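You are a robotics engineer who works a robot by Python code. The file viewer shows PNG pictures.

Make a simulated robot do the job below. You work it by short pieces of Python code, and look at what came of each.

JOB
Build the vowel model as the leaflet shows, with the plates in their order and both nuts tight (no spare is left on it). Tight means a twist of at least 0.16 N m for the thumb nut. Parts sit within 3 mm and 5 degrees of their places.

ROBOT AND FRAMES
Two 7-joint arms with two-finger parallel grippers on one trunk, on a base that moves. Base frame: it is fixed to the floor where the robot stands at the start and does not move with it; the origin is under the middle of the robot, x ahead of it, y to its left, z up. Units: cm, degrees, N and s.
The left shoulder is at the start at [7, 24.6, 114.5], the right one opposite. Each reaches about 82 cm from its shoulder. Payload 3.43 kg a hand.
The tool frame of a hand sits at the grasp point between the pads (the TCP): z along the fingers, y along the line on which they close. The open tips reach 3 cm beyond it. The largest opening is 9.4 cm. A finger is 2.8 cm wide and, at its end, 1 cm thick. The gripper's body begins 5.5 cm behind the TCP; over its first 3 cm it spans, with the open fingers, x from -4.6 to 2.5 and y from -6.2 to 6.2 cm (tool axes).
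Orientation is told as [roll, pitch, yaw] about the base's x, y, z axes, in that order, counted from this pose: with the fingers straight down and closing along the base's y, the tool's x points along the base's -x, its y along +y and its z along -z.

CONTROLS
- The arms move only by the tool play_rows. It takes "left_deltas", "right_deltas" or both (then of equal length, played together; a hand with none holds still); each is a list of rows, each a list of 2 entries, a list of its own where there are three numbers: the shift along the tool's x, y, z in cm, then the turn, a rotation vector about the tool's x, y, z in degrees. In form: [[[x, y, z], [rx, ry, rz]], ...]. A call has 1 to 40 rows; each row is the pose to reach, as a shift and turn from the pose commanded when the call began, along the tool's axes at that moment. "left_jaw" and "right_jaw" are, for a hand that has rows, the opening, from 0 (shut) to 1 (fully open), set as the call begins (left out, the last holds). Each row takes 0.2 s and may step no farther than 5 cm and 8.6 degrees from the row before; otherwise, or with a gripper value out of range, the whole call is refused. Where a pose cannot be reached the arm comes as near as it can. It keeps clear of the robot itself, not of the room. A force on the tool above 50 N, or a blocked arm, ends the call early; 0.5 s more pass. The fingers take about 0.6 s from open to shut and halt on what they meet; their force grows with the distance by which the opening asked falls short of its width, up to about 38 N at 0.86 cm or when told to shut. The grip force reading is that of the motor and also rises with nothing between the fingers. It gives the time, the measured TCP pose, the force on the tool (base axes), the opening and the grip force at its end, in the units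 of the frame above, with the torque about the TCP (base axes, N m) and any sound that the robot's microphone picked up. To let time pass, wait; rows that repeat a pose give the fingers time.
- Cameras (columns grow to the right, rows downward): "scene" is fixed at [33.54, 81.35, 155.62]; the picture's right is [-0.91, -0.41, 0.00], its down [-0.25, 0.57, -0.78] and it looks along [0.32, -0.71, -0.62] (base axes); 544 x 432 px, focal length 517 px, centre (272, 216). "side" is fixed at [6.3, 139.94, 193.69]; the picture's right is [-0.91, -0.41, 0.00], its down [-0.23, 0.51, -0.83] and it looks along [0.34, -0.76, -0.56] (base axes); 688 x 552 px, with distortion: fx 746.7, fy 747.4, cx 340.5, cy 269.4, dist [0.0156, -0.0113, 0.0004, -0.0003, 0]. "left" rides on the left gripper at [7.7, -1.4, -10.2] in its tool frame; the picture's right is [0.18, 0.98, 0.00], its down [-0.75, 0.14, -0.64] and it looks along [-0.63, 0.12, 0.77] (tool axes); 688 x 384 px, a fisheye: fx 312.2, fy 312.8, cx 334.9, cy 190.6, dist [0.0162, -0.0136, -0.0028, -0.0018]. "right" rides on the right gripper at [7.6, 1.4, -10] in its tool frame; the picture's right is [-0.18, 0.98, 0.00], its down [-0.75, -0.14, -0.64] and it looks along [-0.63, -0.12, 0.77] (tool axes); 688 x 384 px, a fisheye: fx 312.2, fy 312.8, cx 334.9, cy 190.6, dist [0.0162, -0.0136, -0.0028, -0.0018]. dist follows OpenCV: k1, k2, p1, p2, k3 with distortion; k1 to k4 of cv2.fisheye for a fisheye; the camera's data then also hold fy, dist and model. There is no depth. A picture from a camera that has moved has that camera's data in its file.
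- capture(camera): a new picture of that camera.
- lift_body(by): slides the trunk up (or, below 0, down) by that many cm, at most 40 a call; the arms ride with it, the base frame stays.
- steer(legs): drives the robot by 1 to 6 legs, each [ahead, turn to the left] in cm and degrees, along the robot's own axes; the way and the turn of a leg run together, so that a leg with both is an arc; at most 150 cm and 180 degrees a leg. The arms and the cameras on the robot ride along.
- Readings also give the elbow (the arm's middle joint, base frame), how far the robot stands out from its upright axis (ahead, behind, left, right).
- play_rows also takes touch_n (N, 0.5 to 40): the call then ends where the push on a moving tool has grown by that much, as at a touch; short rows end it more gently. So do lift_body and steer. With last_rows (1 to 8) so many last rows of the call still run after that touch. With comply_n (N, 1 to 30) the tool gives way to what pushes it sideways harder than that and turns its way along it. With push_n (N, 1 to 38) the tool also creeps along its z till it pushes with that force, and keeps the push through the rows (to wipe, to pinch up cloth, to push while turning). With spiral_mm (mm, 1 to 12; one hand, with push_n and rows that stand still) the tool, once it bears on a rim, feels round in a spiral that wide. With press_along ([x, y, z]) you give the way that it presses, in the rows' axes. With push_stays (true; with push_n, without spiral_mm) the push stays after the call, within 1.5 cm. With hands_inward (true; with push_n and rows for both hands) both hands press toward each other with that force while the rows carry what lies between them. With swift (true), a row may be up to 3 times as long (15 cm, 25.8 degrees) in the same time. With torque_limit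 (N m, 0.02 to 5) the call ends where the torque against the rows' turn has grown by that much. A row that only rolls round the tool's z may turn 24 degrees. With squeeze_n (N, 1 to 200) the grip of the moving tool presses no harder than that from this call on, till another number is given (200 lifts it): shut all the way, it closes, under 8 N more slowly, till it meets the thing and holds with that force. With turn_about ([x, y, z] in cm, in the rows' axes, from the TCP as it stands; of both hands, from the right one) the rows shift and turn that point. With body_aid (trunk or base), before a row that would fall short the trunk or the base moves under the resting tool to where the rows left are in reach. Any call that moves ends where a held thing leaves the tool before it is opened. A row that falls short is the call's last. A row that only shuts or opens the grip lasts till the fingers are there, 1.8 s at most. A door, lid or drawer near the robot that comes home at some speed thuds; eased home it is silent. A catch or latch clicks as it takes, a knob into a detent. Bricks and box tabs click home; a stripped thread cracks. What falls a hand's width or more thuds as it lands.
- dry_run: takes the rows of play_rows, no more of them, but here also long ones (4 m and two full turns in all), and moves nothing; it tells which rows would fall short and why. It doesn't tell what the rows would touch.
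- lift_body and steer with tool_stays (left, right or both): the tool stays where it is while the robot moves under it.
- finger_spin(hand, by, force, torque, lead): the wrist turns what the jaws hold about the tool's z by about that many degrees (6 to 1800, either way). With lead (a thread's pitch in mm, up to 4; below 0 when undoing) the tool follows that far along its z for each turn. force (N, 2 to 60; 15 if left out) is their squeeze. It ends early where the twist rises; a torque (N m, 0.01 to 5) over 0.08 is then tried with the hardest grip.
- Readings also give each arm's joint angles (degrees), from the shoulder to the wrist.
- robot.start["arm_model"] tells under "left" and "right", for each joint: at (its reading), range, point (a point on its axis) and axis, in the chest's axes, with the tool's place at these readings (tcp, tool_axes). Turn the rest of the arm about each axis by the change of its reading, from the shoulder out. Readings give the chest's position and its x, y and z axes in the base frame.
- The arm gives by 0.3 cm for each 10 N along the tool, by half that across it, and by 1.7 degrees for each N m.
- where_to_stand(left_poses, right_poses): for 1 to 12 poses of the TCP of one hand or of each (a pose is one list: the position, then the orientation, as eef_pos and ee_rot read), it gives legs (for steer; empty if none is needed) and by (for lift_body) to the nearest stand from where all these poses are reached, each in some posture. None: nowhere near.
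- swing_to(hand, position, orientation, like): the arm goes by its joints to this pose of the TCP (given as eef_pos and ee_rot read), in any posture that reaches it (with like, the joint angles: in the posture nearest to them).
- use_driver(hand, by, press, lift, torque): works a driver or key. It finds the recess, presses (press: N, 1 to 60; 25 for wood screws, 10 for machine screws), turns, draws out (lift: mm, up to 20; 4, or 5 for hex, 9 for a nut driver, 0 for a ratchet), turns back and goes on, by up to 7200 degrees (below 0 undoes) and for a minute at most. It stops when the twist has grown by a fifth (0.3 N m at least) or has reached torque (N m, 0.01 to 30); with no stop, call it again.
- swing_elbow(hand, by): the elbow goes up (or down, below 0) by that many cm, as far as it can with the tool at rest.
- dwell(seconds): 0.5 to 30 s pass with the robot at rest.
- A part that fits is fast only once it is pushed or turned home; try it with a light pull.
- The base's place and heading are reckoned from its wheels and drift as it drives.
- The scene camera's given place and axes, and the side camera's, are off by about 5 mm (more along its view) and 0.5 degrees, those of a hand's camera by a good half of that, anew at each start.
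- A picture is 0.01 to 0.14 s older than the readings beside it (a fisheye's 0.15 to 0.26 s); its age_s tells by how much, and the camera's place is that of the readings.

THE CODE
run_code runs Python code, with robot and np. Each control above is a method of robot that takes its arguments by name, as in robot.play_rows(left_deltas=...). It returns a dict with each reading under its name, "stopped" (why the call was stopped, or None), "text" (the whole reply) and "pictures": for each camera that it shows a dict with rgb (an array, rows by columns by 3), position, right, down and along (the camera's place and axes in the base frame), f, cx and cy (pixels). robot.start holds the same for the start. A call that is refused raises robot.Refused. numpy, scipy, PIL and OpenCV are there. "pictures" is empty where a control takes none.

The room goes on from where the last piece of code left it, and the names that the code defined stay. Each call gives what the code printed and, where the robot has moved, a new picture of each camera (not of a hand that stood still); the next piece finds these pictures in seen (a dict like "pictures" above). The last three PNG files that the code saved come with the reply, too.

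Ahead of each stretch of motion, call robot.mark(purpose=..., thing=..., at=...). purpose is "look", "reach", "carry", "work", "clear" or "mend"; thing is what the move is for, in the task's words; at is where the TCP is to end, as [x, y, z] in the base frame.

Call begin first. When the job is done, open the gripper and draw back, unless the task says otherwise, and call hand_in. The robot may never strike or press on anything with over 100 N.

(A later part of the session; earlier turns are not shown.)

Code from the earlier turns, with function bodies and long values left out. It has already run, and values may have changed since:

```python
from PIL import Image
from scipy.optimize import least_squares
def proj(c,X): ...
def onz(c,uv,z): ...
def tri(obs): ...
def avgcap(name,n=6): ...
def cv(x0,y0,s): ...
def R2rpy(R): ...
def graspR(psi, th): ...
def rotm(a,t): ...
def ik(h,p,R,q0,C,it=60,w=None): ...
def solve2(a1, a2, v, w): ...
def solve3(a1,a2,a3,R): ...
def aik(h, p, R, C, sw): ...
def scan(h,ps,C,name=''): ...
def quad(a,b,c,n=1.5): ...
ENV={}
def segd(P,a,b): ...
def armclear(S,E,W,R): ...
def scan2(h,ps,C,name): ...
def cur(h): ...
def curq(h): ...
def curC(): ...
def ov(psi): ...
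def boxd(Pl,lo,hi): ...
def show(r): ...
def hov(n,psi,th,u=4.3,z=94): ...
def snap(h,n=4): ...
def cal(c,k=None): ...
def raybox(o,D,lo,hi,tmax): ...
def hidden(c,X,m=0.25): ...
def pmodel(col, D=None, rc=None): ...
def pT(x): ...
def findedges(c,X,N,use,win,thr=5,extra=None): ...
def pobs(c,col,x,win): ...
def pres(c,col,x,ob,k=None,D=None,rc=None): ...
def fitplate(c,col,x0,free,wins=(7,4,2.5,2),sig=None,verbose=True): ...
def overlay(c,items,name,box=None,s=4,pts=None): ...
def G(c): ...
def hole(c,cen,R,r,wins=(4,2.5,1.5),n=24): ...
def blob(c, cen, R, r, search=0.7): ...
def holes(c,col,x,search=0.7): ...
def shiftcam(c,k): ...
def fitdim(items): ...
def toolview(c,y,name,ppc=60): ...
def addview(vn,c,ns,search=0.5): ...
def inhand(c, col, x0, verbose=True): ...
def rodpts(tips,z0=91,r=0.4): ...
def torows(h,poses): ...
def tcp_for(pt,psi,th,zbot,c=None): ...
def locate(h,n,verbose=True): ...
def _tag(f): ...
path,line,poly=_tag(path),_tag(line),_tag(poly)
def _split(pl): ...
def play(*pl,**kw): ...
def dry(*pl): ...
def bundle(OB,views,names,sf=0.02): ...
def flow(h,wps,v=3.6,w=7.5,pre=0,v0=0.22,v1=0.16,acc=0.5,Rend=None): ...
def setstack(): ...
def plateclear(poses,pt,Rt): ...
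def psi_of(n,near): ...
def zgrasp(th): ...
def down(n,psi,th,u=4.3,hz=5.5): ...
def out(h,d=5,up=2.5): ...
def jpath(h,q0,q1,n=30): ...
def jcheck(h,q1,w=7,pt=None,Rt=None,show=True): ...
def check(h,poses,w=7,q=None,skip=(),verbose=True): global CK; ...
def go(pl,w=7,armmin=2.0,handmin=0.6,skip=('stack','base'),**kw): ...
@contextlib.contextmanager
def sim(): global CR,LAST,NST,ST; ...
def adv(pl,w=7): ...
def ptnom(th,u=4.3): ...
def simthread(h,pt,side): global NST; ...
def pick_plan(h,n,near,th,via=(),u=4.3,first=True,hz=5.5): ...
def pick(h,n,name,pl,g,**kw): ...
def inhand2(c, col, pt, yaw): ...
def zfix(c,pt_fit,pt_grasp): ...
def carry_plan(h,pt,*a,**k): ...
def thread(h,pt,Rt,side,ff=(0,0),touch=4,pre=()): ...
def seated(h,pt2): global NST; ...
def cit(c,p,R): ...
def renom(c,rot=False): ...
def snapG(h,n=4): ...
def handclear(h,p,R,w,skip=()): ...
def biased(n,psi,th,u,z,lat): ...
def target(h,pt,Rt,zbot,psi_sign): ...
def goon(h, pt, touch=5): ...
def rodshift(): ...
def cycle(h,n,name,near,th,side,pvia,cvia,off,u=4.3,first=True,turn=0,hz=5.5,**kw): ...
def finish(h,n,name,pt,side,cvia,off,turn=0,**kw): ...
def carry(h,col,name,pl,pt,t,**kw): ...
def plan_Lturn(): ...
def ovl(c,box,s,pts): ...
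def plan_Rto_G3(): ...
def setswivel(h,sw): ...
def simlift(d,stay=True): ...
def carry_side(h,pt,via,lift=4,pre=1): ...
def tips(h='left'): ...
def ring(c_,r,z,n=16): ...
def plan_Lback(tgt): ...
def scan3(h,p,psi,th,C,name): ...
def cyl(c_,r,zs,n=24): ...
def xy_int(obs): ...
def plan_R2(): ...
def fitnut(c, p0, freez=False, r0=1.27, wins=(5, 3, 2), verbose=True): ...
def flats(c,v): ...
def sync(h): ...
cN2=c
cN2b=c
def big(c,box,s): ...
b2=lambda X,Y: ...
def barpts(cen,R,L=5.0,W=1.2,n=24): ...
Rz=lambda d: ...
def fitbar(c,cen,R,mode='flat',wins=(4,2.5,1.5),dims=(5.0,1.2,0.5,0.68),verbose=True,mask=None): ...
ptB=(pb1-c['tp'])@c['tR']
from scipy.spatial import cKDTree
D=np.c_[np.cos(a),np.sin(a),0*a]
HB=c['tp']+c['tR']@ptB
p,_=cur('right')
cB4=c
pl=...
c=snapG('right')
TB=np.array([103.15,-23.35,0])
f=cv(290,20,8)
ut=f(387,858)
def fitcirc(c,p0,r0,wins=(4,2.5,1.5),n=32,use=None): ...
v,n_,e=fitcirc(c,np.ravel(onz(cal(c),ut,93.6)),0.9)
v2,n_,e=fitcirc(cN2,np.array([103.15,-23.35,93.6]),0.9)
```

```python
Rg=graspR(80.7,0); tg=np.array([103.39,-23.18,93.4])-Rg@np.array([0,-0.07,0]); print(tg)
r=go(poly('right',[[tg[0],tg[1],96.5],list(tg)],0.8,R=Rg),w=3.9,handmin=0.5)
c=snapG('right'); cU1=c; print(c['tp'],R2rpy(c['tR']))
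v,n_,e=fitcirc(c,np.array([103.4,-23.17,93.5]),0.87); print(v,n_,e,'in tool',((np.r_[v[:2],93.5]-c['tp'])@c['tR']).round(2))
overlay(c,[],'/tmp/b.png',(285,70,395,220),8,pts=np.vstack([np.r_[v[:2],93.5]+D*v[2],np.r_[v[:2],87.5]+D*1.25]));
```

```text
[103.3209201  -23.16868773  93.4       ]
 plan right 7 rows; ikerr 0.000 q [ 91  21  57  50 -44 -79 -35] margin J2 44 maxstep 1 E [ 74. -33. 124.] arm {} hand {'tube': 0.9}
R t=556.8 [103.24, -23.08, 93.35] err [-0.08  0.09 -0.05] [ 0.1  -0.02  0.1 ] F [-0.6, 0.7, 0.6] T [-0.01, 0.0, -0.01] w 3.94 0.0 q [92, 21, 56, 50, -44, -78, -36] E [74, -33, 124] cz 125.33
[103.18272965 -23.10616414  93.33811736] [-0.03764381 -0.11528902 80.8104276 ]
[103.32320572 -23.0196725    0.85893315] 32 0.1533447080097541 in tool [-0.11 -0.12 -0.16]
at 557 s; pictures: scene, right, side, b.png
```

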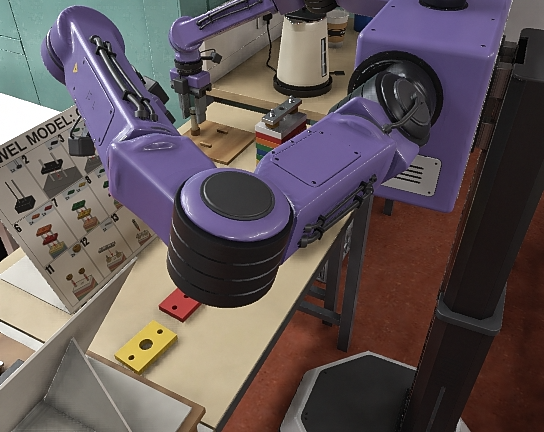

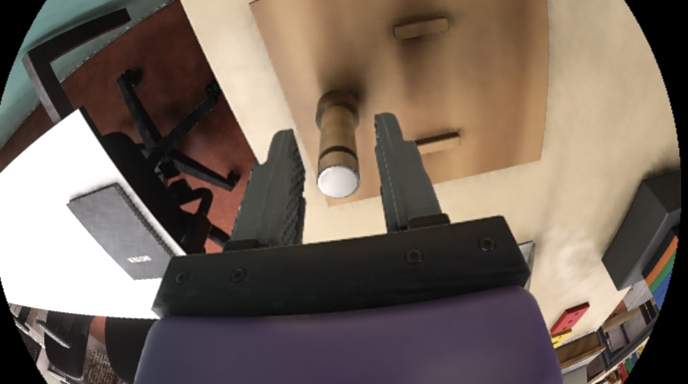

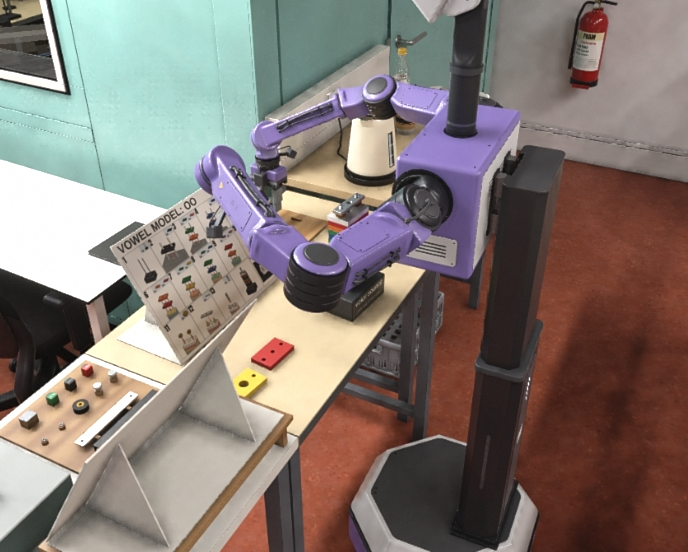

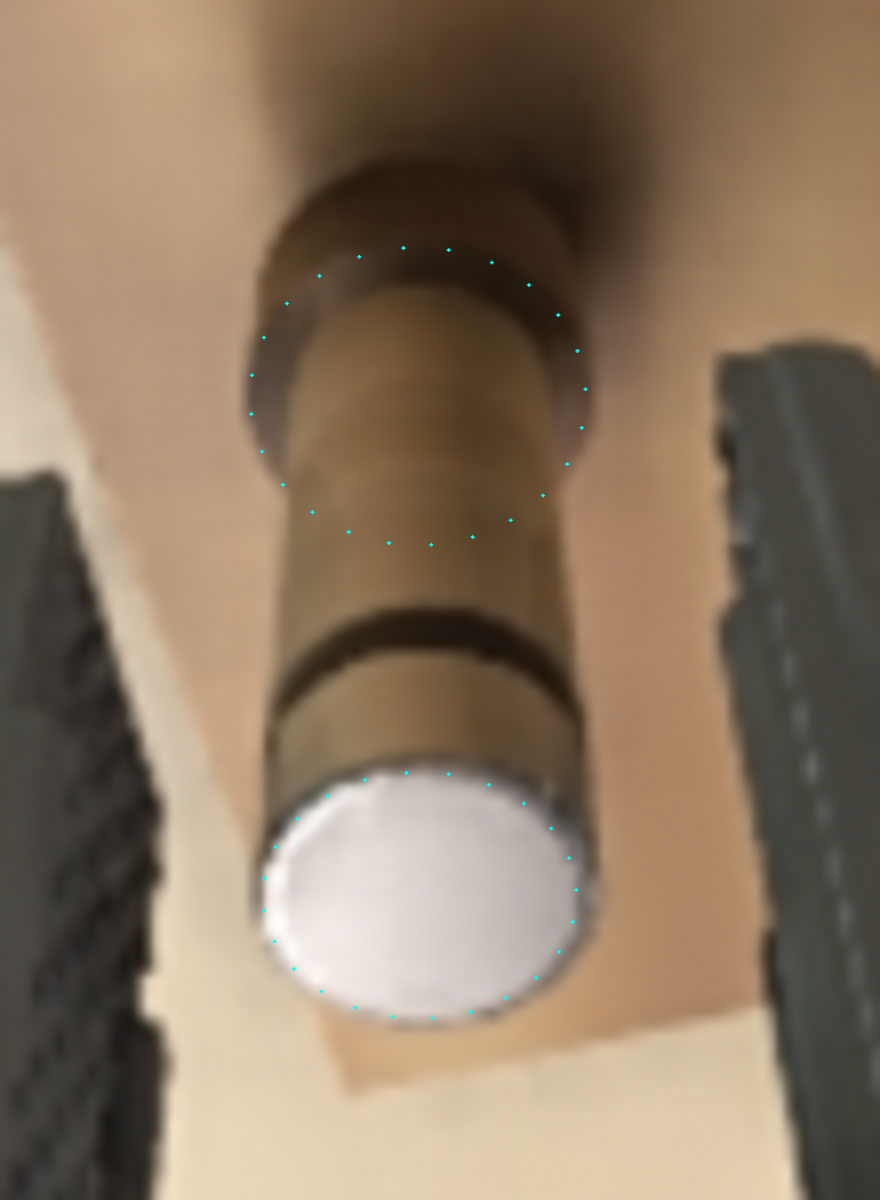

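```python
r=play(line('right',[0,0,0],1),right_jaw=0.0)
ENV.pop('tube',None)
F=np.array(r['right_force'])
if np.linalg.norm(F)<10 and 1.5<r['right_gripper_width']<2.1:
    p,_=cur('right')
    robot.mark(purpose='carry',thing='tube',at=[67.5,2.4,119.0])
    r=go(poly('right',[[p[0],p[1],p[2]+3.2]],0.6),w=1.8,touch_n=12)
    c=snapG('right'); cU2=c; print(c['tp'],R2rpy(c['tR']))
    Image.fromarray(big(c,(285,50,395,210),8)).save('/tmp/b.png')
    s_=avgcap('scene'); Image.fromarray(big(s_,(175,80,225,145),14)).save('/tmp/a.png')
```

```text
R t=557.4 [103.24, -23.1, 93.35] err [0.06 0.01 0.01] [ 0.08 -0.01 -0.02] F [-0.1, -0.4, 0.4] T [0.02, -0.03, 0.02] w 1.76 38.7 q [92, 21, 56, 50, -44, -78, -36] E [74, -33, 124] cz 125.33
 plan right 6 rows; ikerr 0.000 q [ 96  23  56  53 -42 -82 -33] margin J2 44 maxstep 1 E [ 73. -34. 126.] arm {} hand {}
R t=559.3 [103.27, -23.07, 96.53] err [ 0.03  0.03 -0.02] [ 0.07 -0.01  0.09] F [0.3, 0.5, 0.3] T [0.03, 0.0, -0.02] w 1.76 38.1 q [96, 23, 57, 54, -42, -82, -33] E [73, -34, 126] cz 124.92
[103.13273626 -23.06766217  96.54568075] [-0.00689994 -0.15947913 80.7784269 ]
at 559 s; pictures: scene, right, side, b.png, a.png
```

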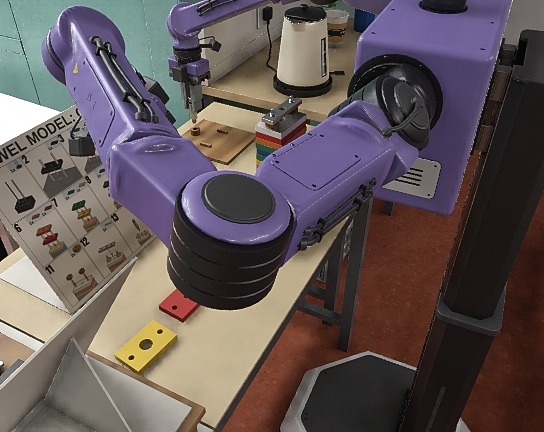

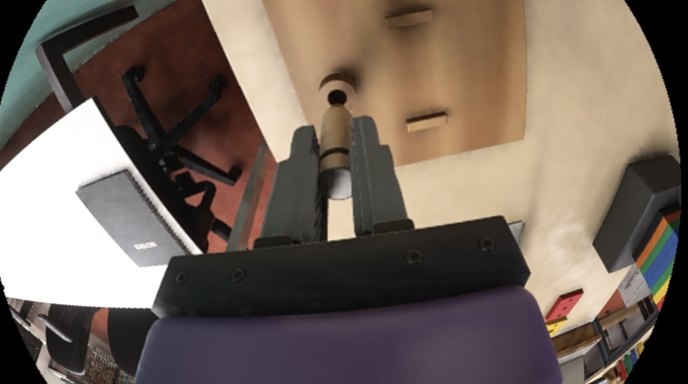

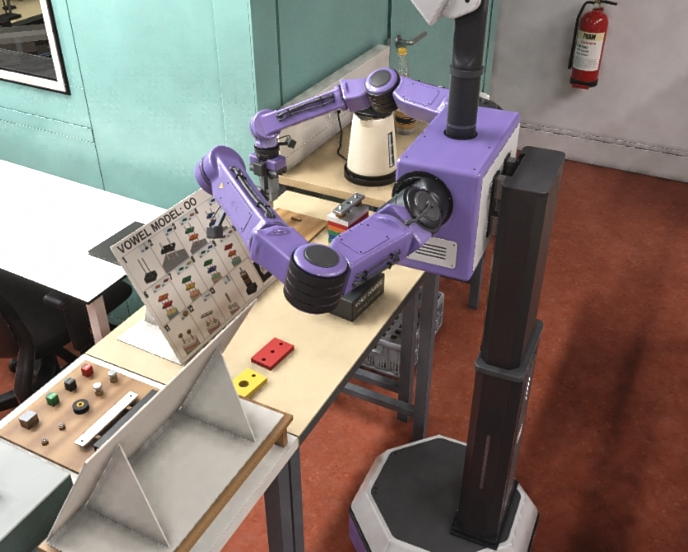

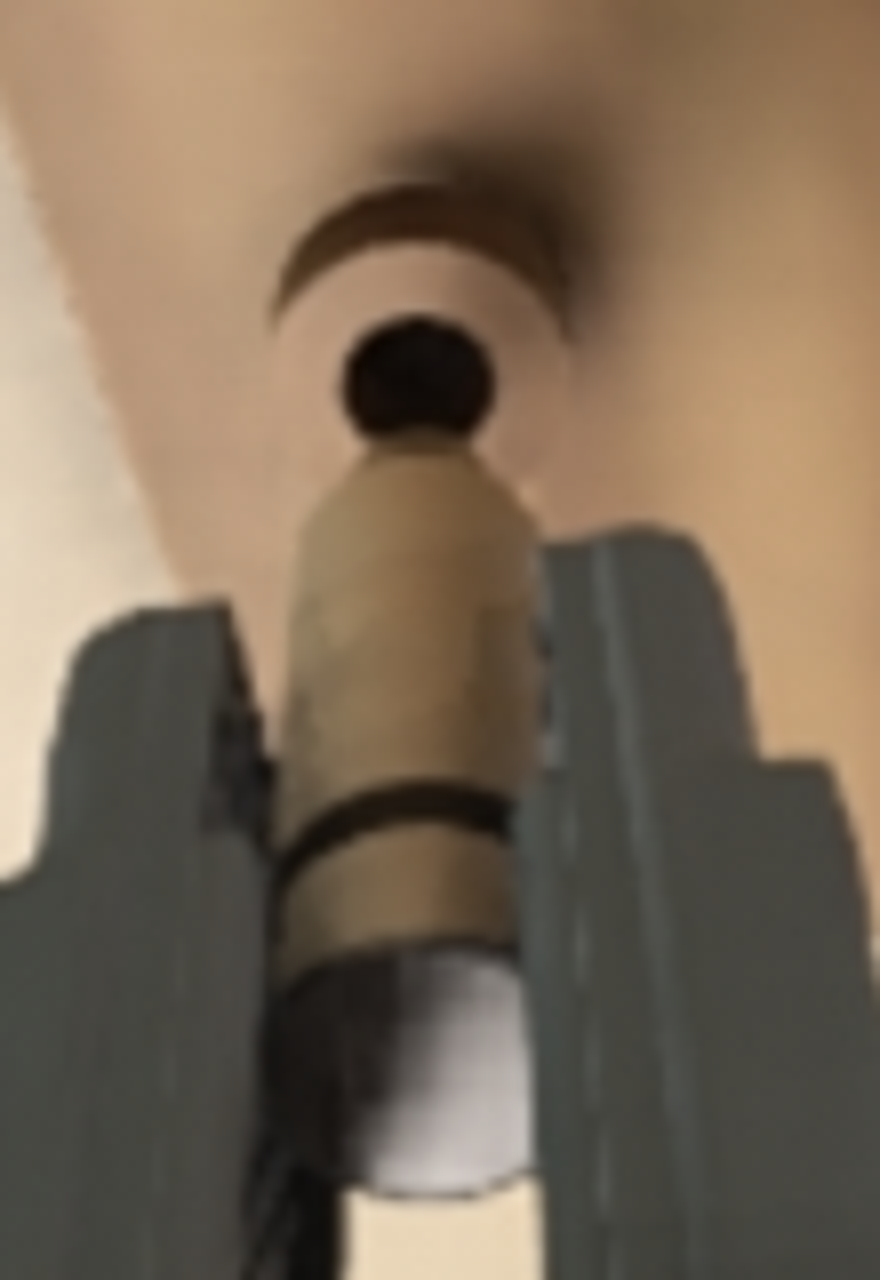

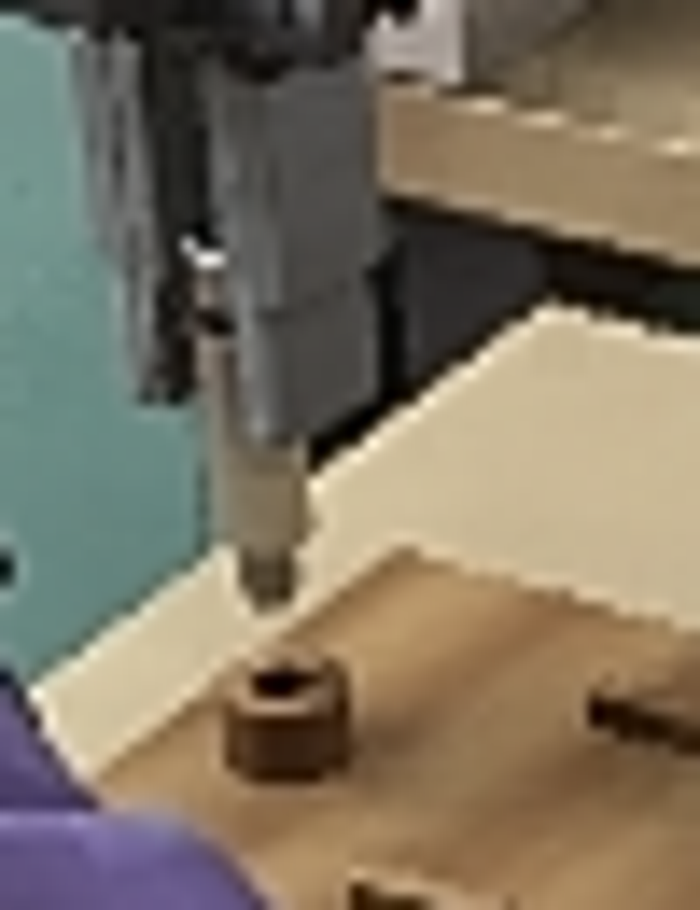

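```python
c=cU2
v,n_,e=fitcirc(c,np.array([103.3,-23.05,87.5]),0.62); print('socket hole',v,n_,e,'in tool',((np.r_[v[:2],87.5]-c['tp'])@c['tR']).round(2))
T=lambda P:np.asarray(P,float)@c['tR'].T+c['tp']
ax=np.array([-0.11,-0.07,0])
P=np.vstack([ax+[0,0,-0.16]+D*0.86,ax+[0,0,5.84]+D[np.r_[0:6,19:24]]*0.9,ax+[0,0,7.2]+D[np.r_[0:6,19:24]]*0.55])
overlay(c,[],'/tmp/b.png',(305,70,375,210),10,pts=T(P));
cs=cal(s_) if 'hand' in s_ else s_
try:
    U=proj(cal(s_),T(np.array([ax+[0,0,z] for z in (-0.16,5.84,7.2,9.04)]))); print(((U+0.5-[175,80])*14).round())
except Exception as ex: print(ex)
pb4,Rb4,dm=fitbar(cB4,HB,Rz(80.7))
print(hole(cB4,pb4,Rb4,0.62))
```

```text
socket hole [103.24337234 -23.01965713   0.65485806] 32 0.2492334988196794 in tool [-0.04 -0.1   9.05]
[[230. 245.]
 [260. 539.]
 [267. 603.]
 [276. 689.]]
bar [ 67.64   2.41 112.88] [ 0.    0.   80.73] dims [5.11 1.21 0.46 0.67] n 116 rms 0.64
(array([336.83784492, 127.70026993]), np.float64(0.6588561936367154), np.float64(0.39133557822685455))
at 559 s; pictures: b.png
```

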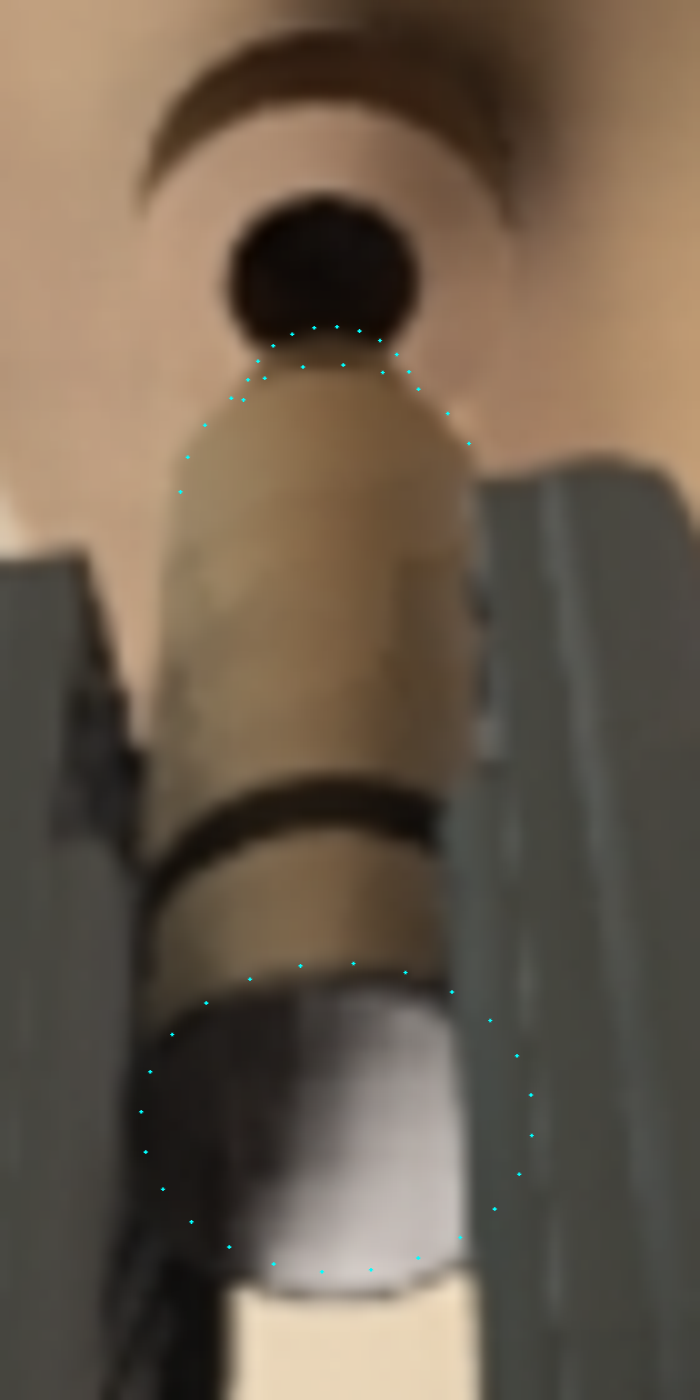

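```python
ptU=np.array([-0.10,-0.085,7.3]); Rg=graspR(80.7,0)
tg=np.array([67.62,2.40,0])-Rg@np.array([ptU[0],ptU[1],0]); print(tg)
p,_=cur('right')
pl=flow('right',[[99,-20.5,104,80.7,0],[85,-9.5,117.5,80.7,0],[73.5,0.2,122.8,80.7,0],[tg[0]+0.4,tg[1],122.2,80.7,0],[tg[0],tg[1],121.2,80.7,0]],v=3.3)
B=np.array([[0,0,z] for z in np.linspace(0,7.4,9)])
for n in ('rods','stack','bar','leaflet'):
    T_=cKDTree(ENV[n]); print(n,[round(float(T_.query(B@R.T+q)[0].min()),1) for q,R in pl[0][-8:]],min(T_.query(B@R.T+q)[0].min() for q,R in pl[0]).round(1))
r=go(pl,w=1.8)
c=snapG('right'); cU3=c; print(c['tp'],R2rpy(c['tR']),c['gap'])
T=lambda P:np.asarray(P,float)@c['tR'].T+c['tp']
P=np.vstack([T(np.vstack([ax+[0,0,5.84]+D[np.r_[0:6,19:24]]*0.9,ax+[0,0,7.2]+D[np.r_[0:6,19:24]]*0.55])),barpts(np.array([67.62,2.40,112.82]),Rz(80.73))])
overlay(c,[],'/tmp/b.png',(285,10,395,160),9,pts=P);
```

```text
[67.51995688  2.31505075  0.        ]
rods [13.4, 10.9, 8.4, 6.0, 4.3, 3.5, 3.3, 3.2] 3.2
stack [11.2, 9.3, 7.4, 5.6, 4.8, 4.6, 4.1, 3.4] 3.4
bar [12.2, 9.8, 7.4, 4.8, 2.8, 2.2, 1.6, 1.0] 1.0
leaflet [20.6, 22.9, 25.5, 28.0, 30.2, 31.4, 31.8, 31.7] 13.5
 plan right 21 rows; ikerr 0.000 q [148  16  73 117 -13 -85  27] margin J1 22 maxstep 6 E [ 62. -30. 149.] arm {} hand {}
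R t=563.9 [67.67, 2.27, 121.31] err [ 0.15 -0.05  0.11] [ 0.1  -0.02  0.1 ] F [-0.5, 0.5, -0.3] T [0.02, -0.02, -0.01] w 1.76 38.1 q [146, 16, 73, 117, -14, -85, 28] E [62, -30, 149] cz 125.44
[ 67.65359272   2.3270912  121.29076505] [ 0.00573831 -0.08789247 80.81072168] [-0.03  0.11 -0.04]
at 564 s; pictures: scene, right, side, b.png
```

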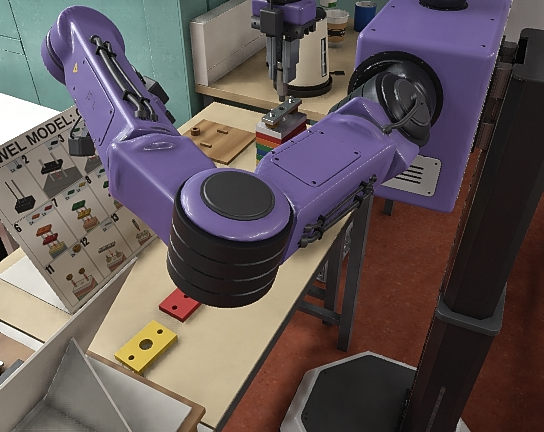

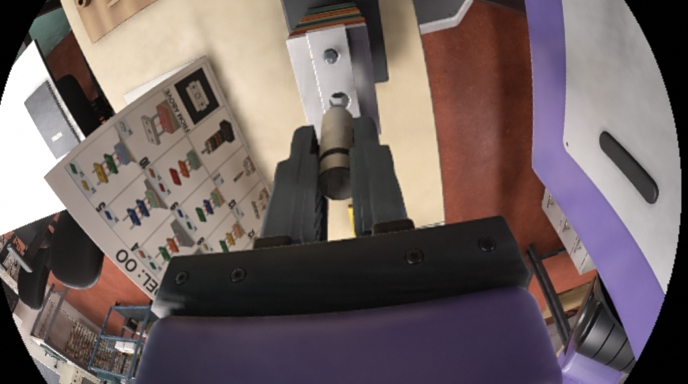

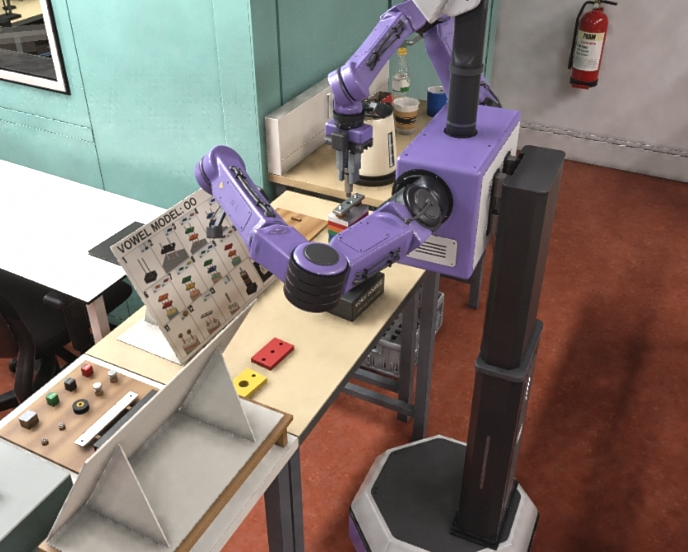

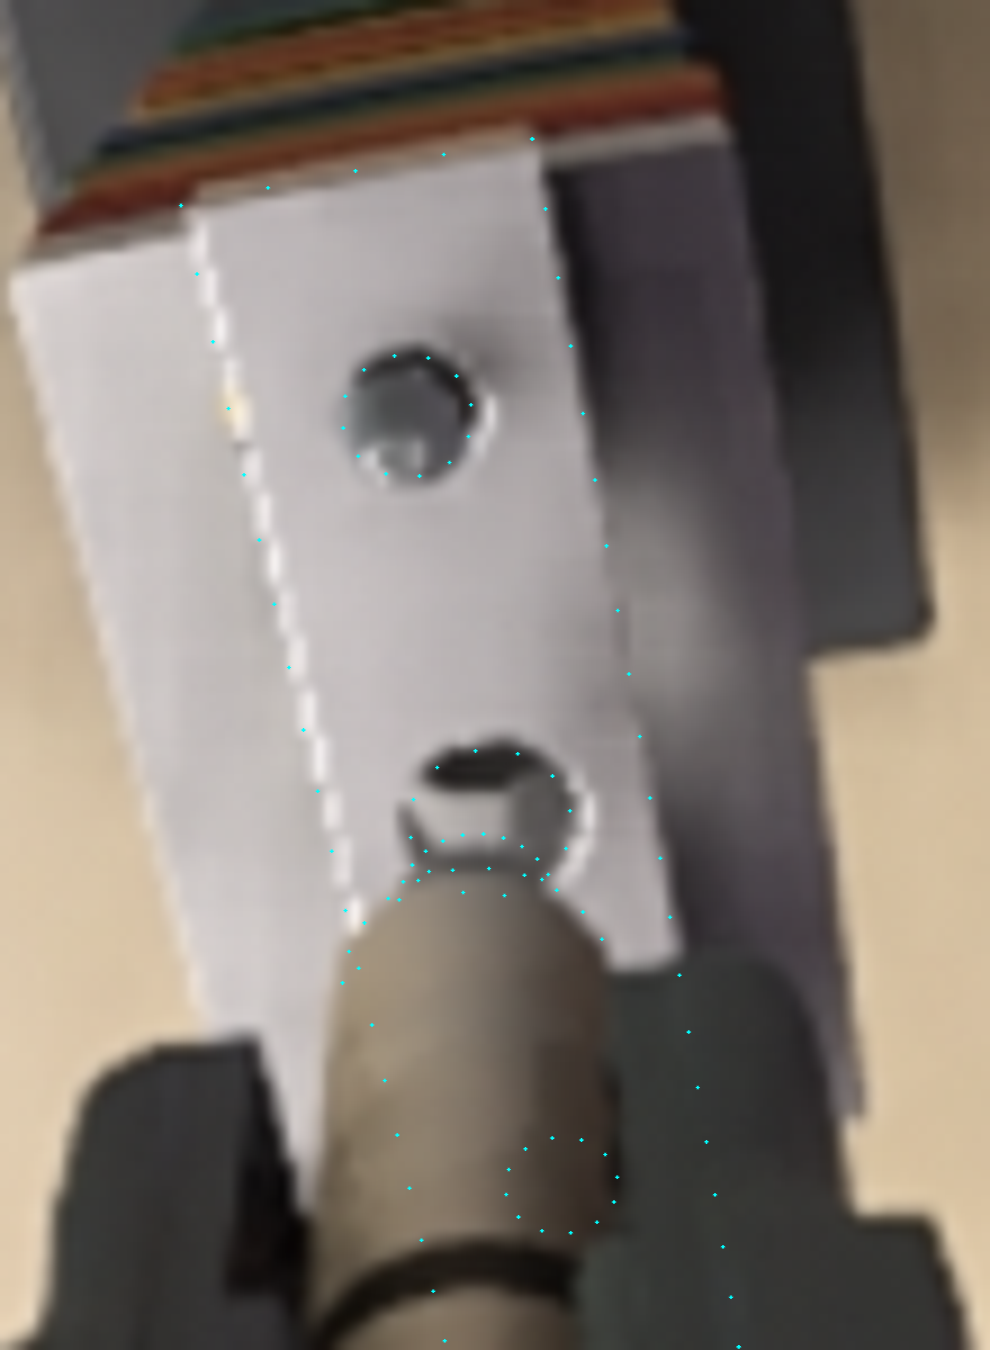

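```python
tg=np.array([67.59,2.40,0])-Rg@np.array([ptU[0],ptU[1],0]); print(tg)
r=go(poly('right',[[tg[0],tg[1],120.7],[tg[0],tg[1],118.2]],0.3,R=Rg),w=1.8,touch_n=4)
c=snapG('right'); cU4=c; print(c['tp'],R2rpy(c['tR']),c['gap'])
Image.fromarray(big(c,(285,20,395,200),7)).save('/tmp/b.png')
cl=snapG('left'); Image.fromarray(big(cl,(275,185,350,250),12)).save('/tmp/a.png')
s_=avgcap('scene'); Image.fromarray(big(s_,(245,65,315,145),12)).save('/tmp/c.png')
```

```text
[67.48995688  2.31505075  0.        ]
 plan right 12 rows; ikerr 0.000 q [144  14  71 120 -20 -79  28] margin J1 24 maxstep 0 E [ 63. -29. 148.] arm {} hand {'rods': 2.5, 'bar': 2.4}
R t=566.0 [67.41, 2.1, 119.88] err [-0.08 -0.22  1.68] [0.02 0.1  0.1 ] F [0.8, -0.3, 1.6] T [-0.03, -0.05, 0.02] w 1.76 38.0 q [146, 15, 72, 119, -17, -82, 27] E [62, -30, 148] cz 125.44
   ! ["stopped in row 8 (right hand): the force on the tool changed by as much as was asked; the commanded pose now lies on the row's line, as far along as the tool got"]
[ 67.34646211   2.14155219 119.88987768] [ 0.08354651 -0.01346353 80.80113126] [-0.13  0.08  0.02]
at 566 s; pictures: scene, right, side, b.png, a.png, c.png
```

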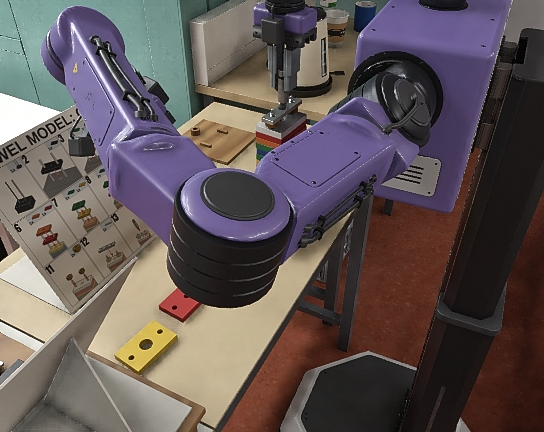

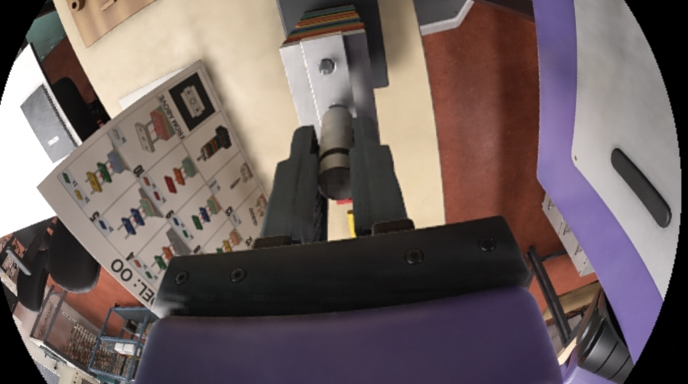

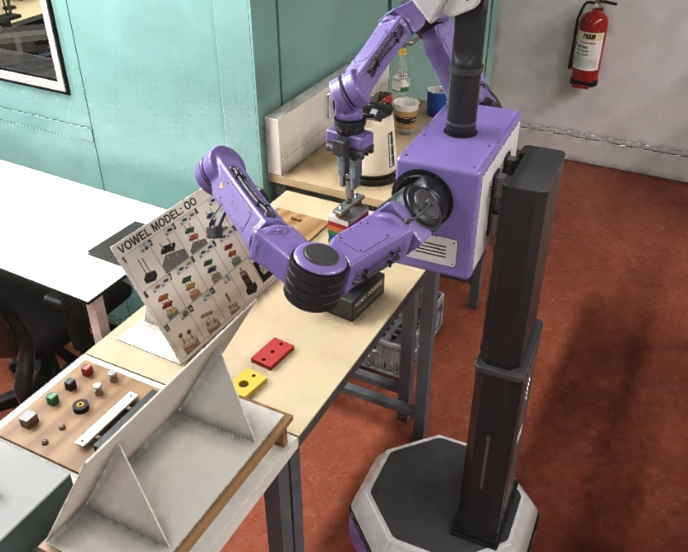

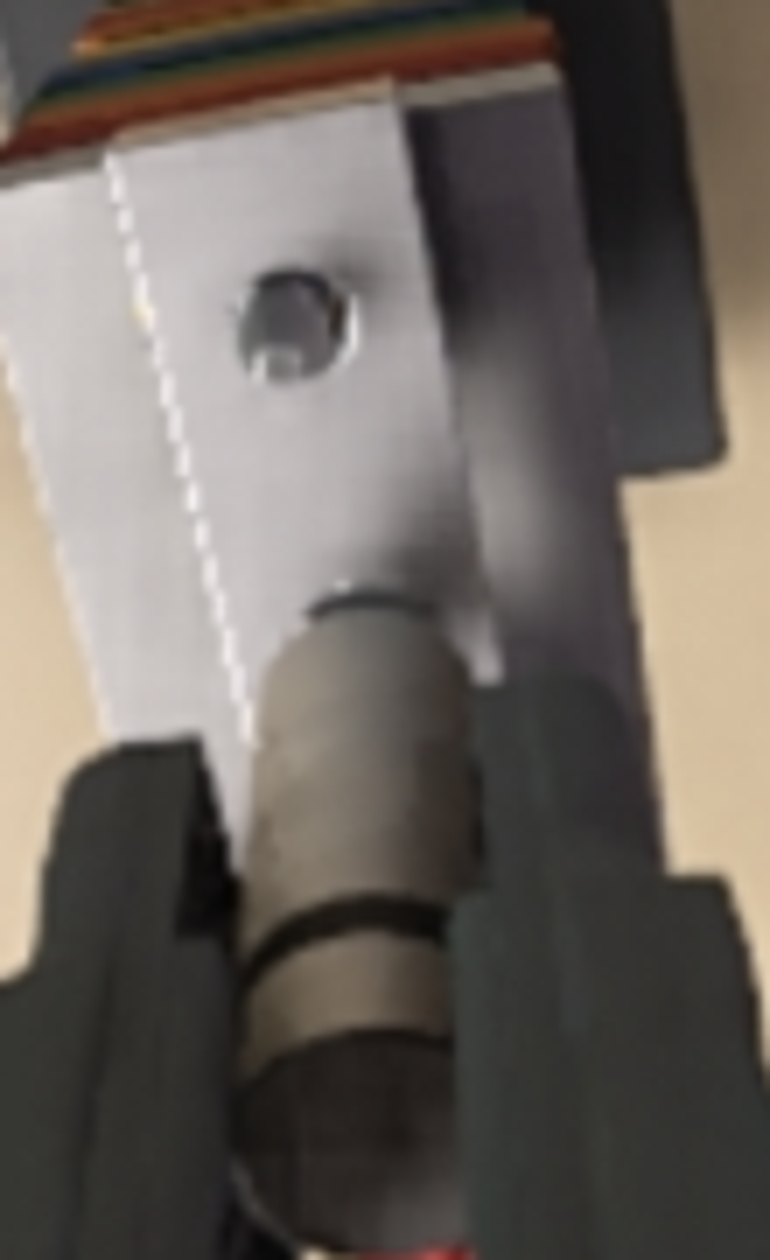

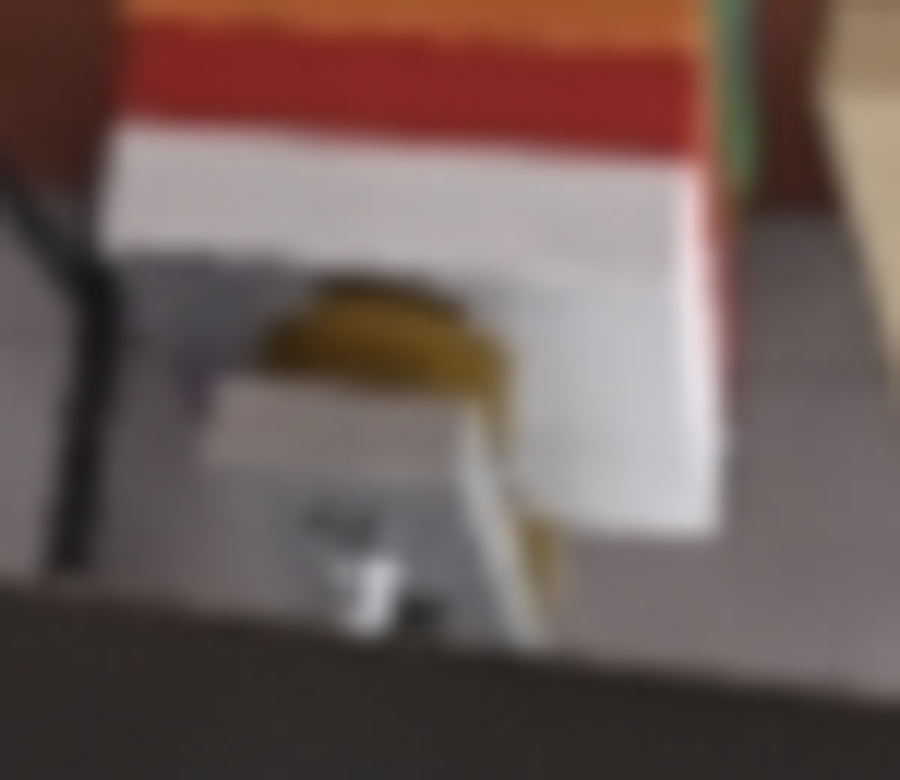

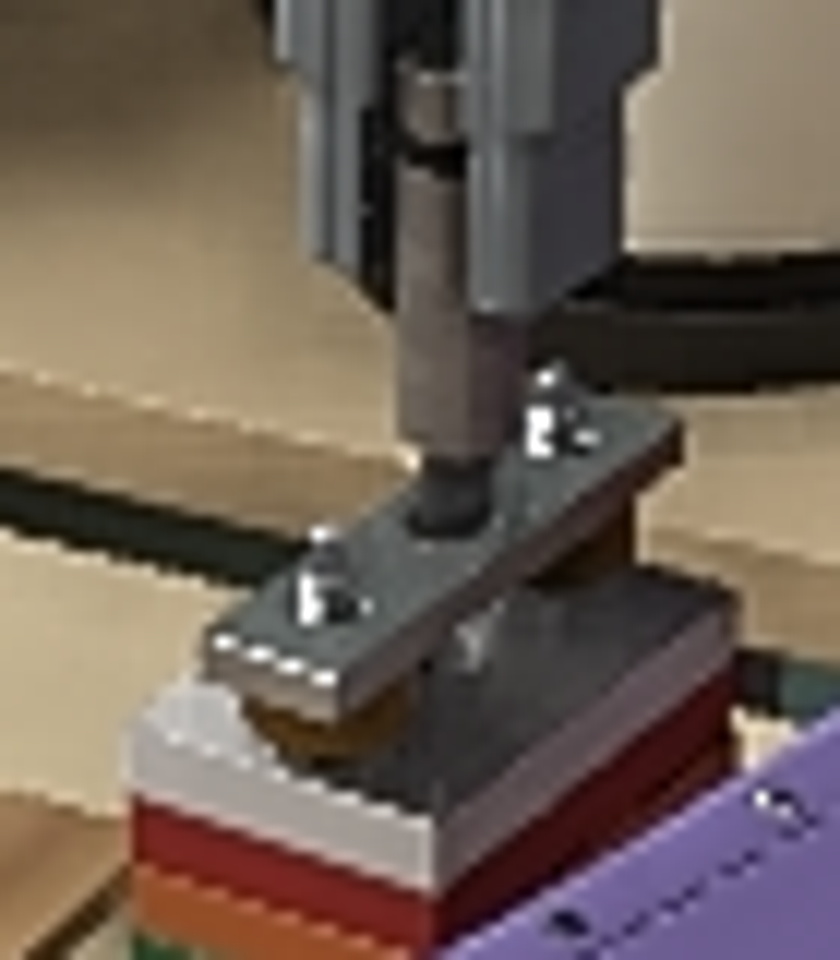

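```python
T=lambda P:np.asarray(P,float)@c['tR'].T+c['tp']
P=np.vstack([T(np.vstack([ax+[0,0,5.84]+D[np.r_[0:6,19:24]]*0.9])),barpts(np.array([67.59,2.40,112.82]),Rz(80.73))[:76]])
overlay(c,[],'/tmp/b.png',(290,22,375,140),11,pts=P);
pb5,Rb5,_=fitbar(c,np.array([67.59,2.40,112.82]),Rz(80.73),mask=lambda P:P[:,0]<-0.5)
pb6,Rb6,_=fitbar(cU3,np.array([67.59,2.40,112.82]),Rz(80.73),mask=lambda P:P[:,0]<0)
print('hole in tool now',((np.r_[pb5[:2],pb5[2]]-c['tp'])@c['tR']).round(2),' before',((pb6-cU3['tp'])@cU3['tR']).round(2))
```

```text
bar [ 67.59   2.44 112.66] [-0.   -0.   80.72] dims [4.99 1.23 0.49 0.68] n 54 rms 0.44
bar [ 67.61   2.35 112.98] [-0.   -0.   80.27] dims [5.08 1.19 0.48 0.68] n 60 rms 0.48
hole in tool now [-0.33 -0.2   7.22]  before [-0.    0.04  8.31]
at 566 s; pictures: b.png
```

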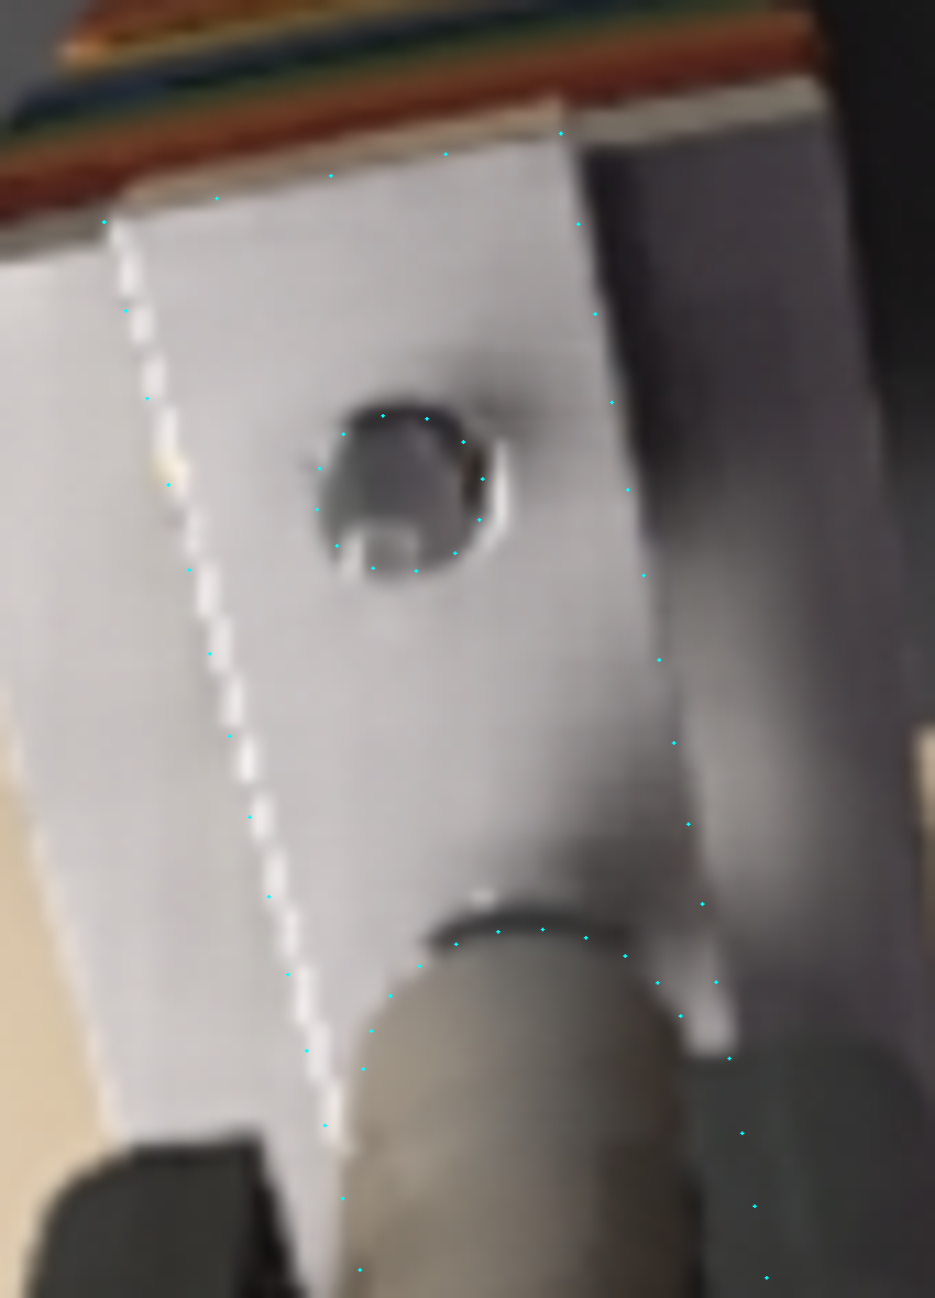

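```python
p,_=cur('right'); q=p+[0.12,0.15,0]
r=go(poly('right',[[q[0],q[1],p[2]+0.03],[q[0],q[1],118.2]],0.22,R=Rg),w=1.8,touch_n=5)
c=snapG('right'); cU5=c; print(c['tp'],R2rpy(c['tR']),c['gap'])
Image.fromarray(big(c,(285,20,395,200),7)).save('/tmp/b.png')
cl=snapG('left'); Image.fromarray(big(cl,(275,185,350,250),12)).save('/tmp/a.png')
s_=avgcap('scene'); Image.fromarray(big(s_,(245,65,315,145),12)).save('/tmp/c.png')
```

```text
plan right 9 rows; ikerr 0.000 q [144  14  71 120 -20 -79  27] margin J4 24 maxstep 0 E [ 63. -29. 148.] arm {} hand {'rods': 2.4, 'bar': 2.4}
R t=568.6 [67.55, 2.29, 118.4] err [ 0.08 -0.    0.2 ] [ 0.1  -0.02  0.1 ] F [-0.2, 0.0, 0.0] T [-0.02, -0.02, -0.02] w 1.76 38.2 q [145, 14, 71, 120, -19, -79, 27] E [63, -29, 148] cz 125.44
   ! ["stopped in row 9 (right hand): the force on the tool changed by as much as was asked; the commanded pose now lies on the row's line, as far along as the tool got"]
[ 67.51842042   2.20228276 118.42086015] [ 0.0512335  -0.0976565  80.75400337] [-0.06 -0.18  0.04]
at 569 s; pictures: scene, right, side, b.png, a.png, c.png
```

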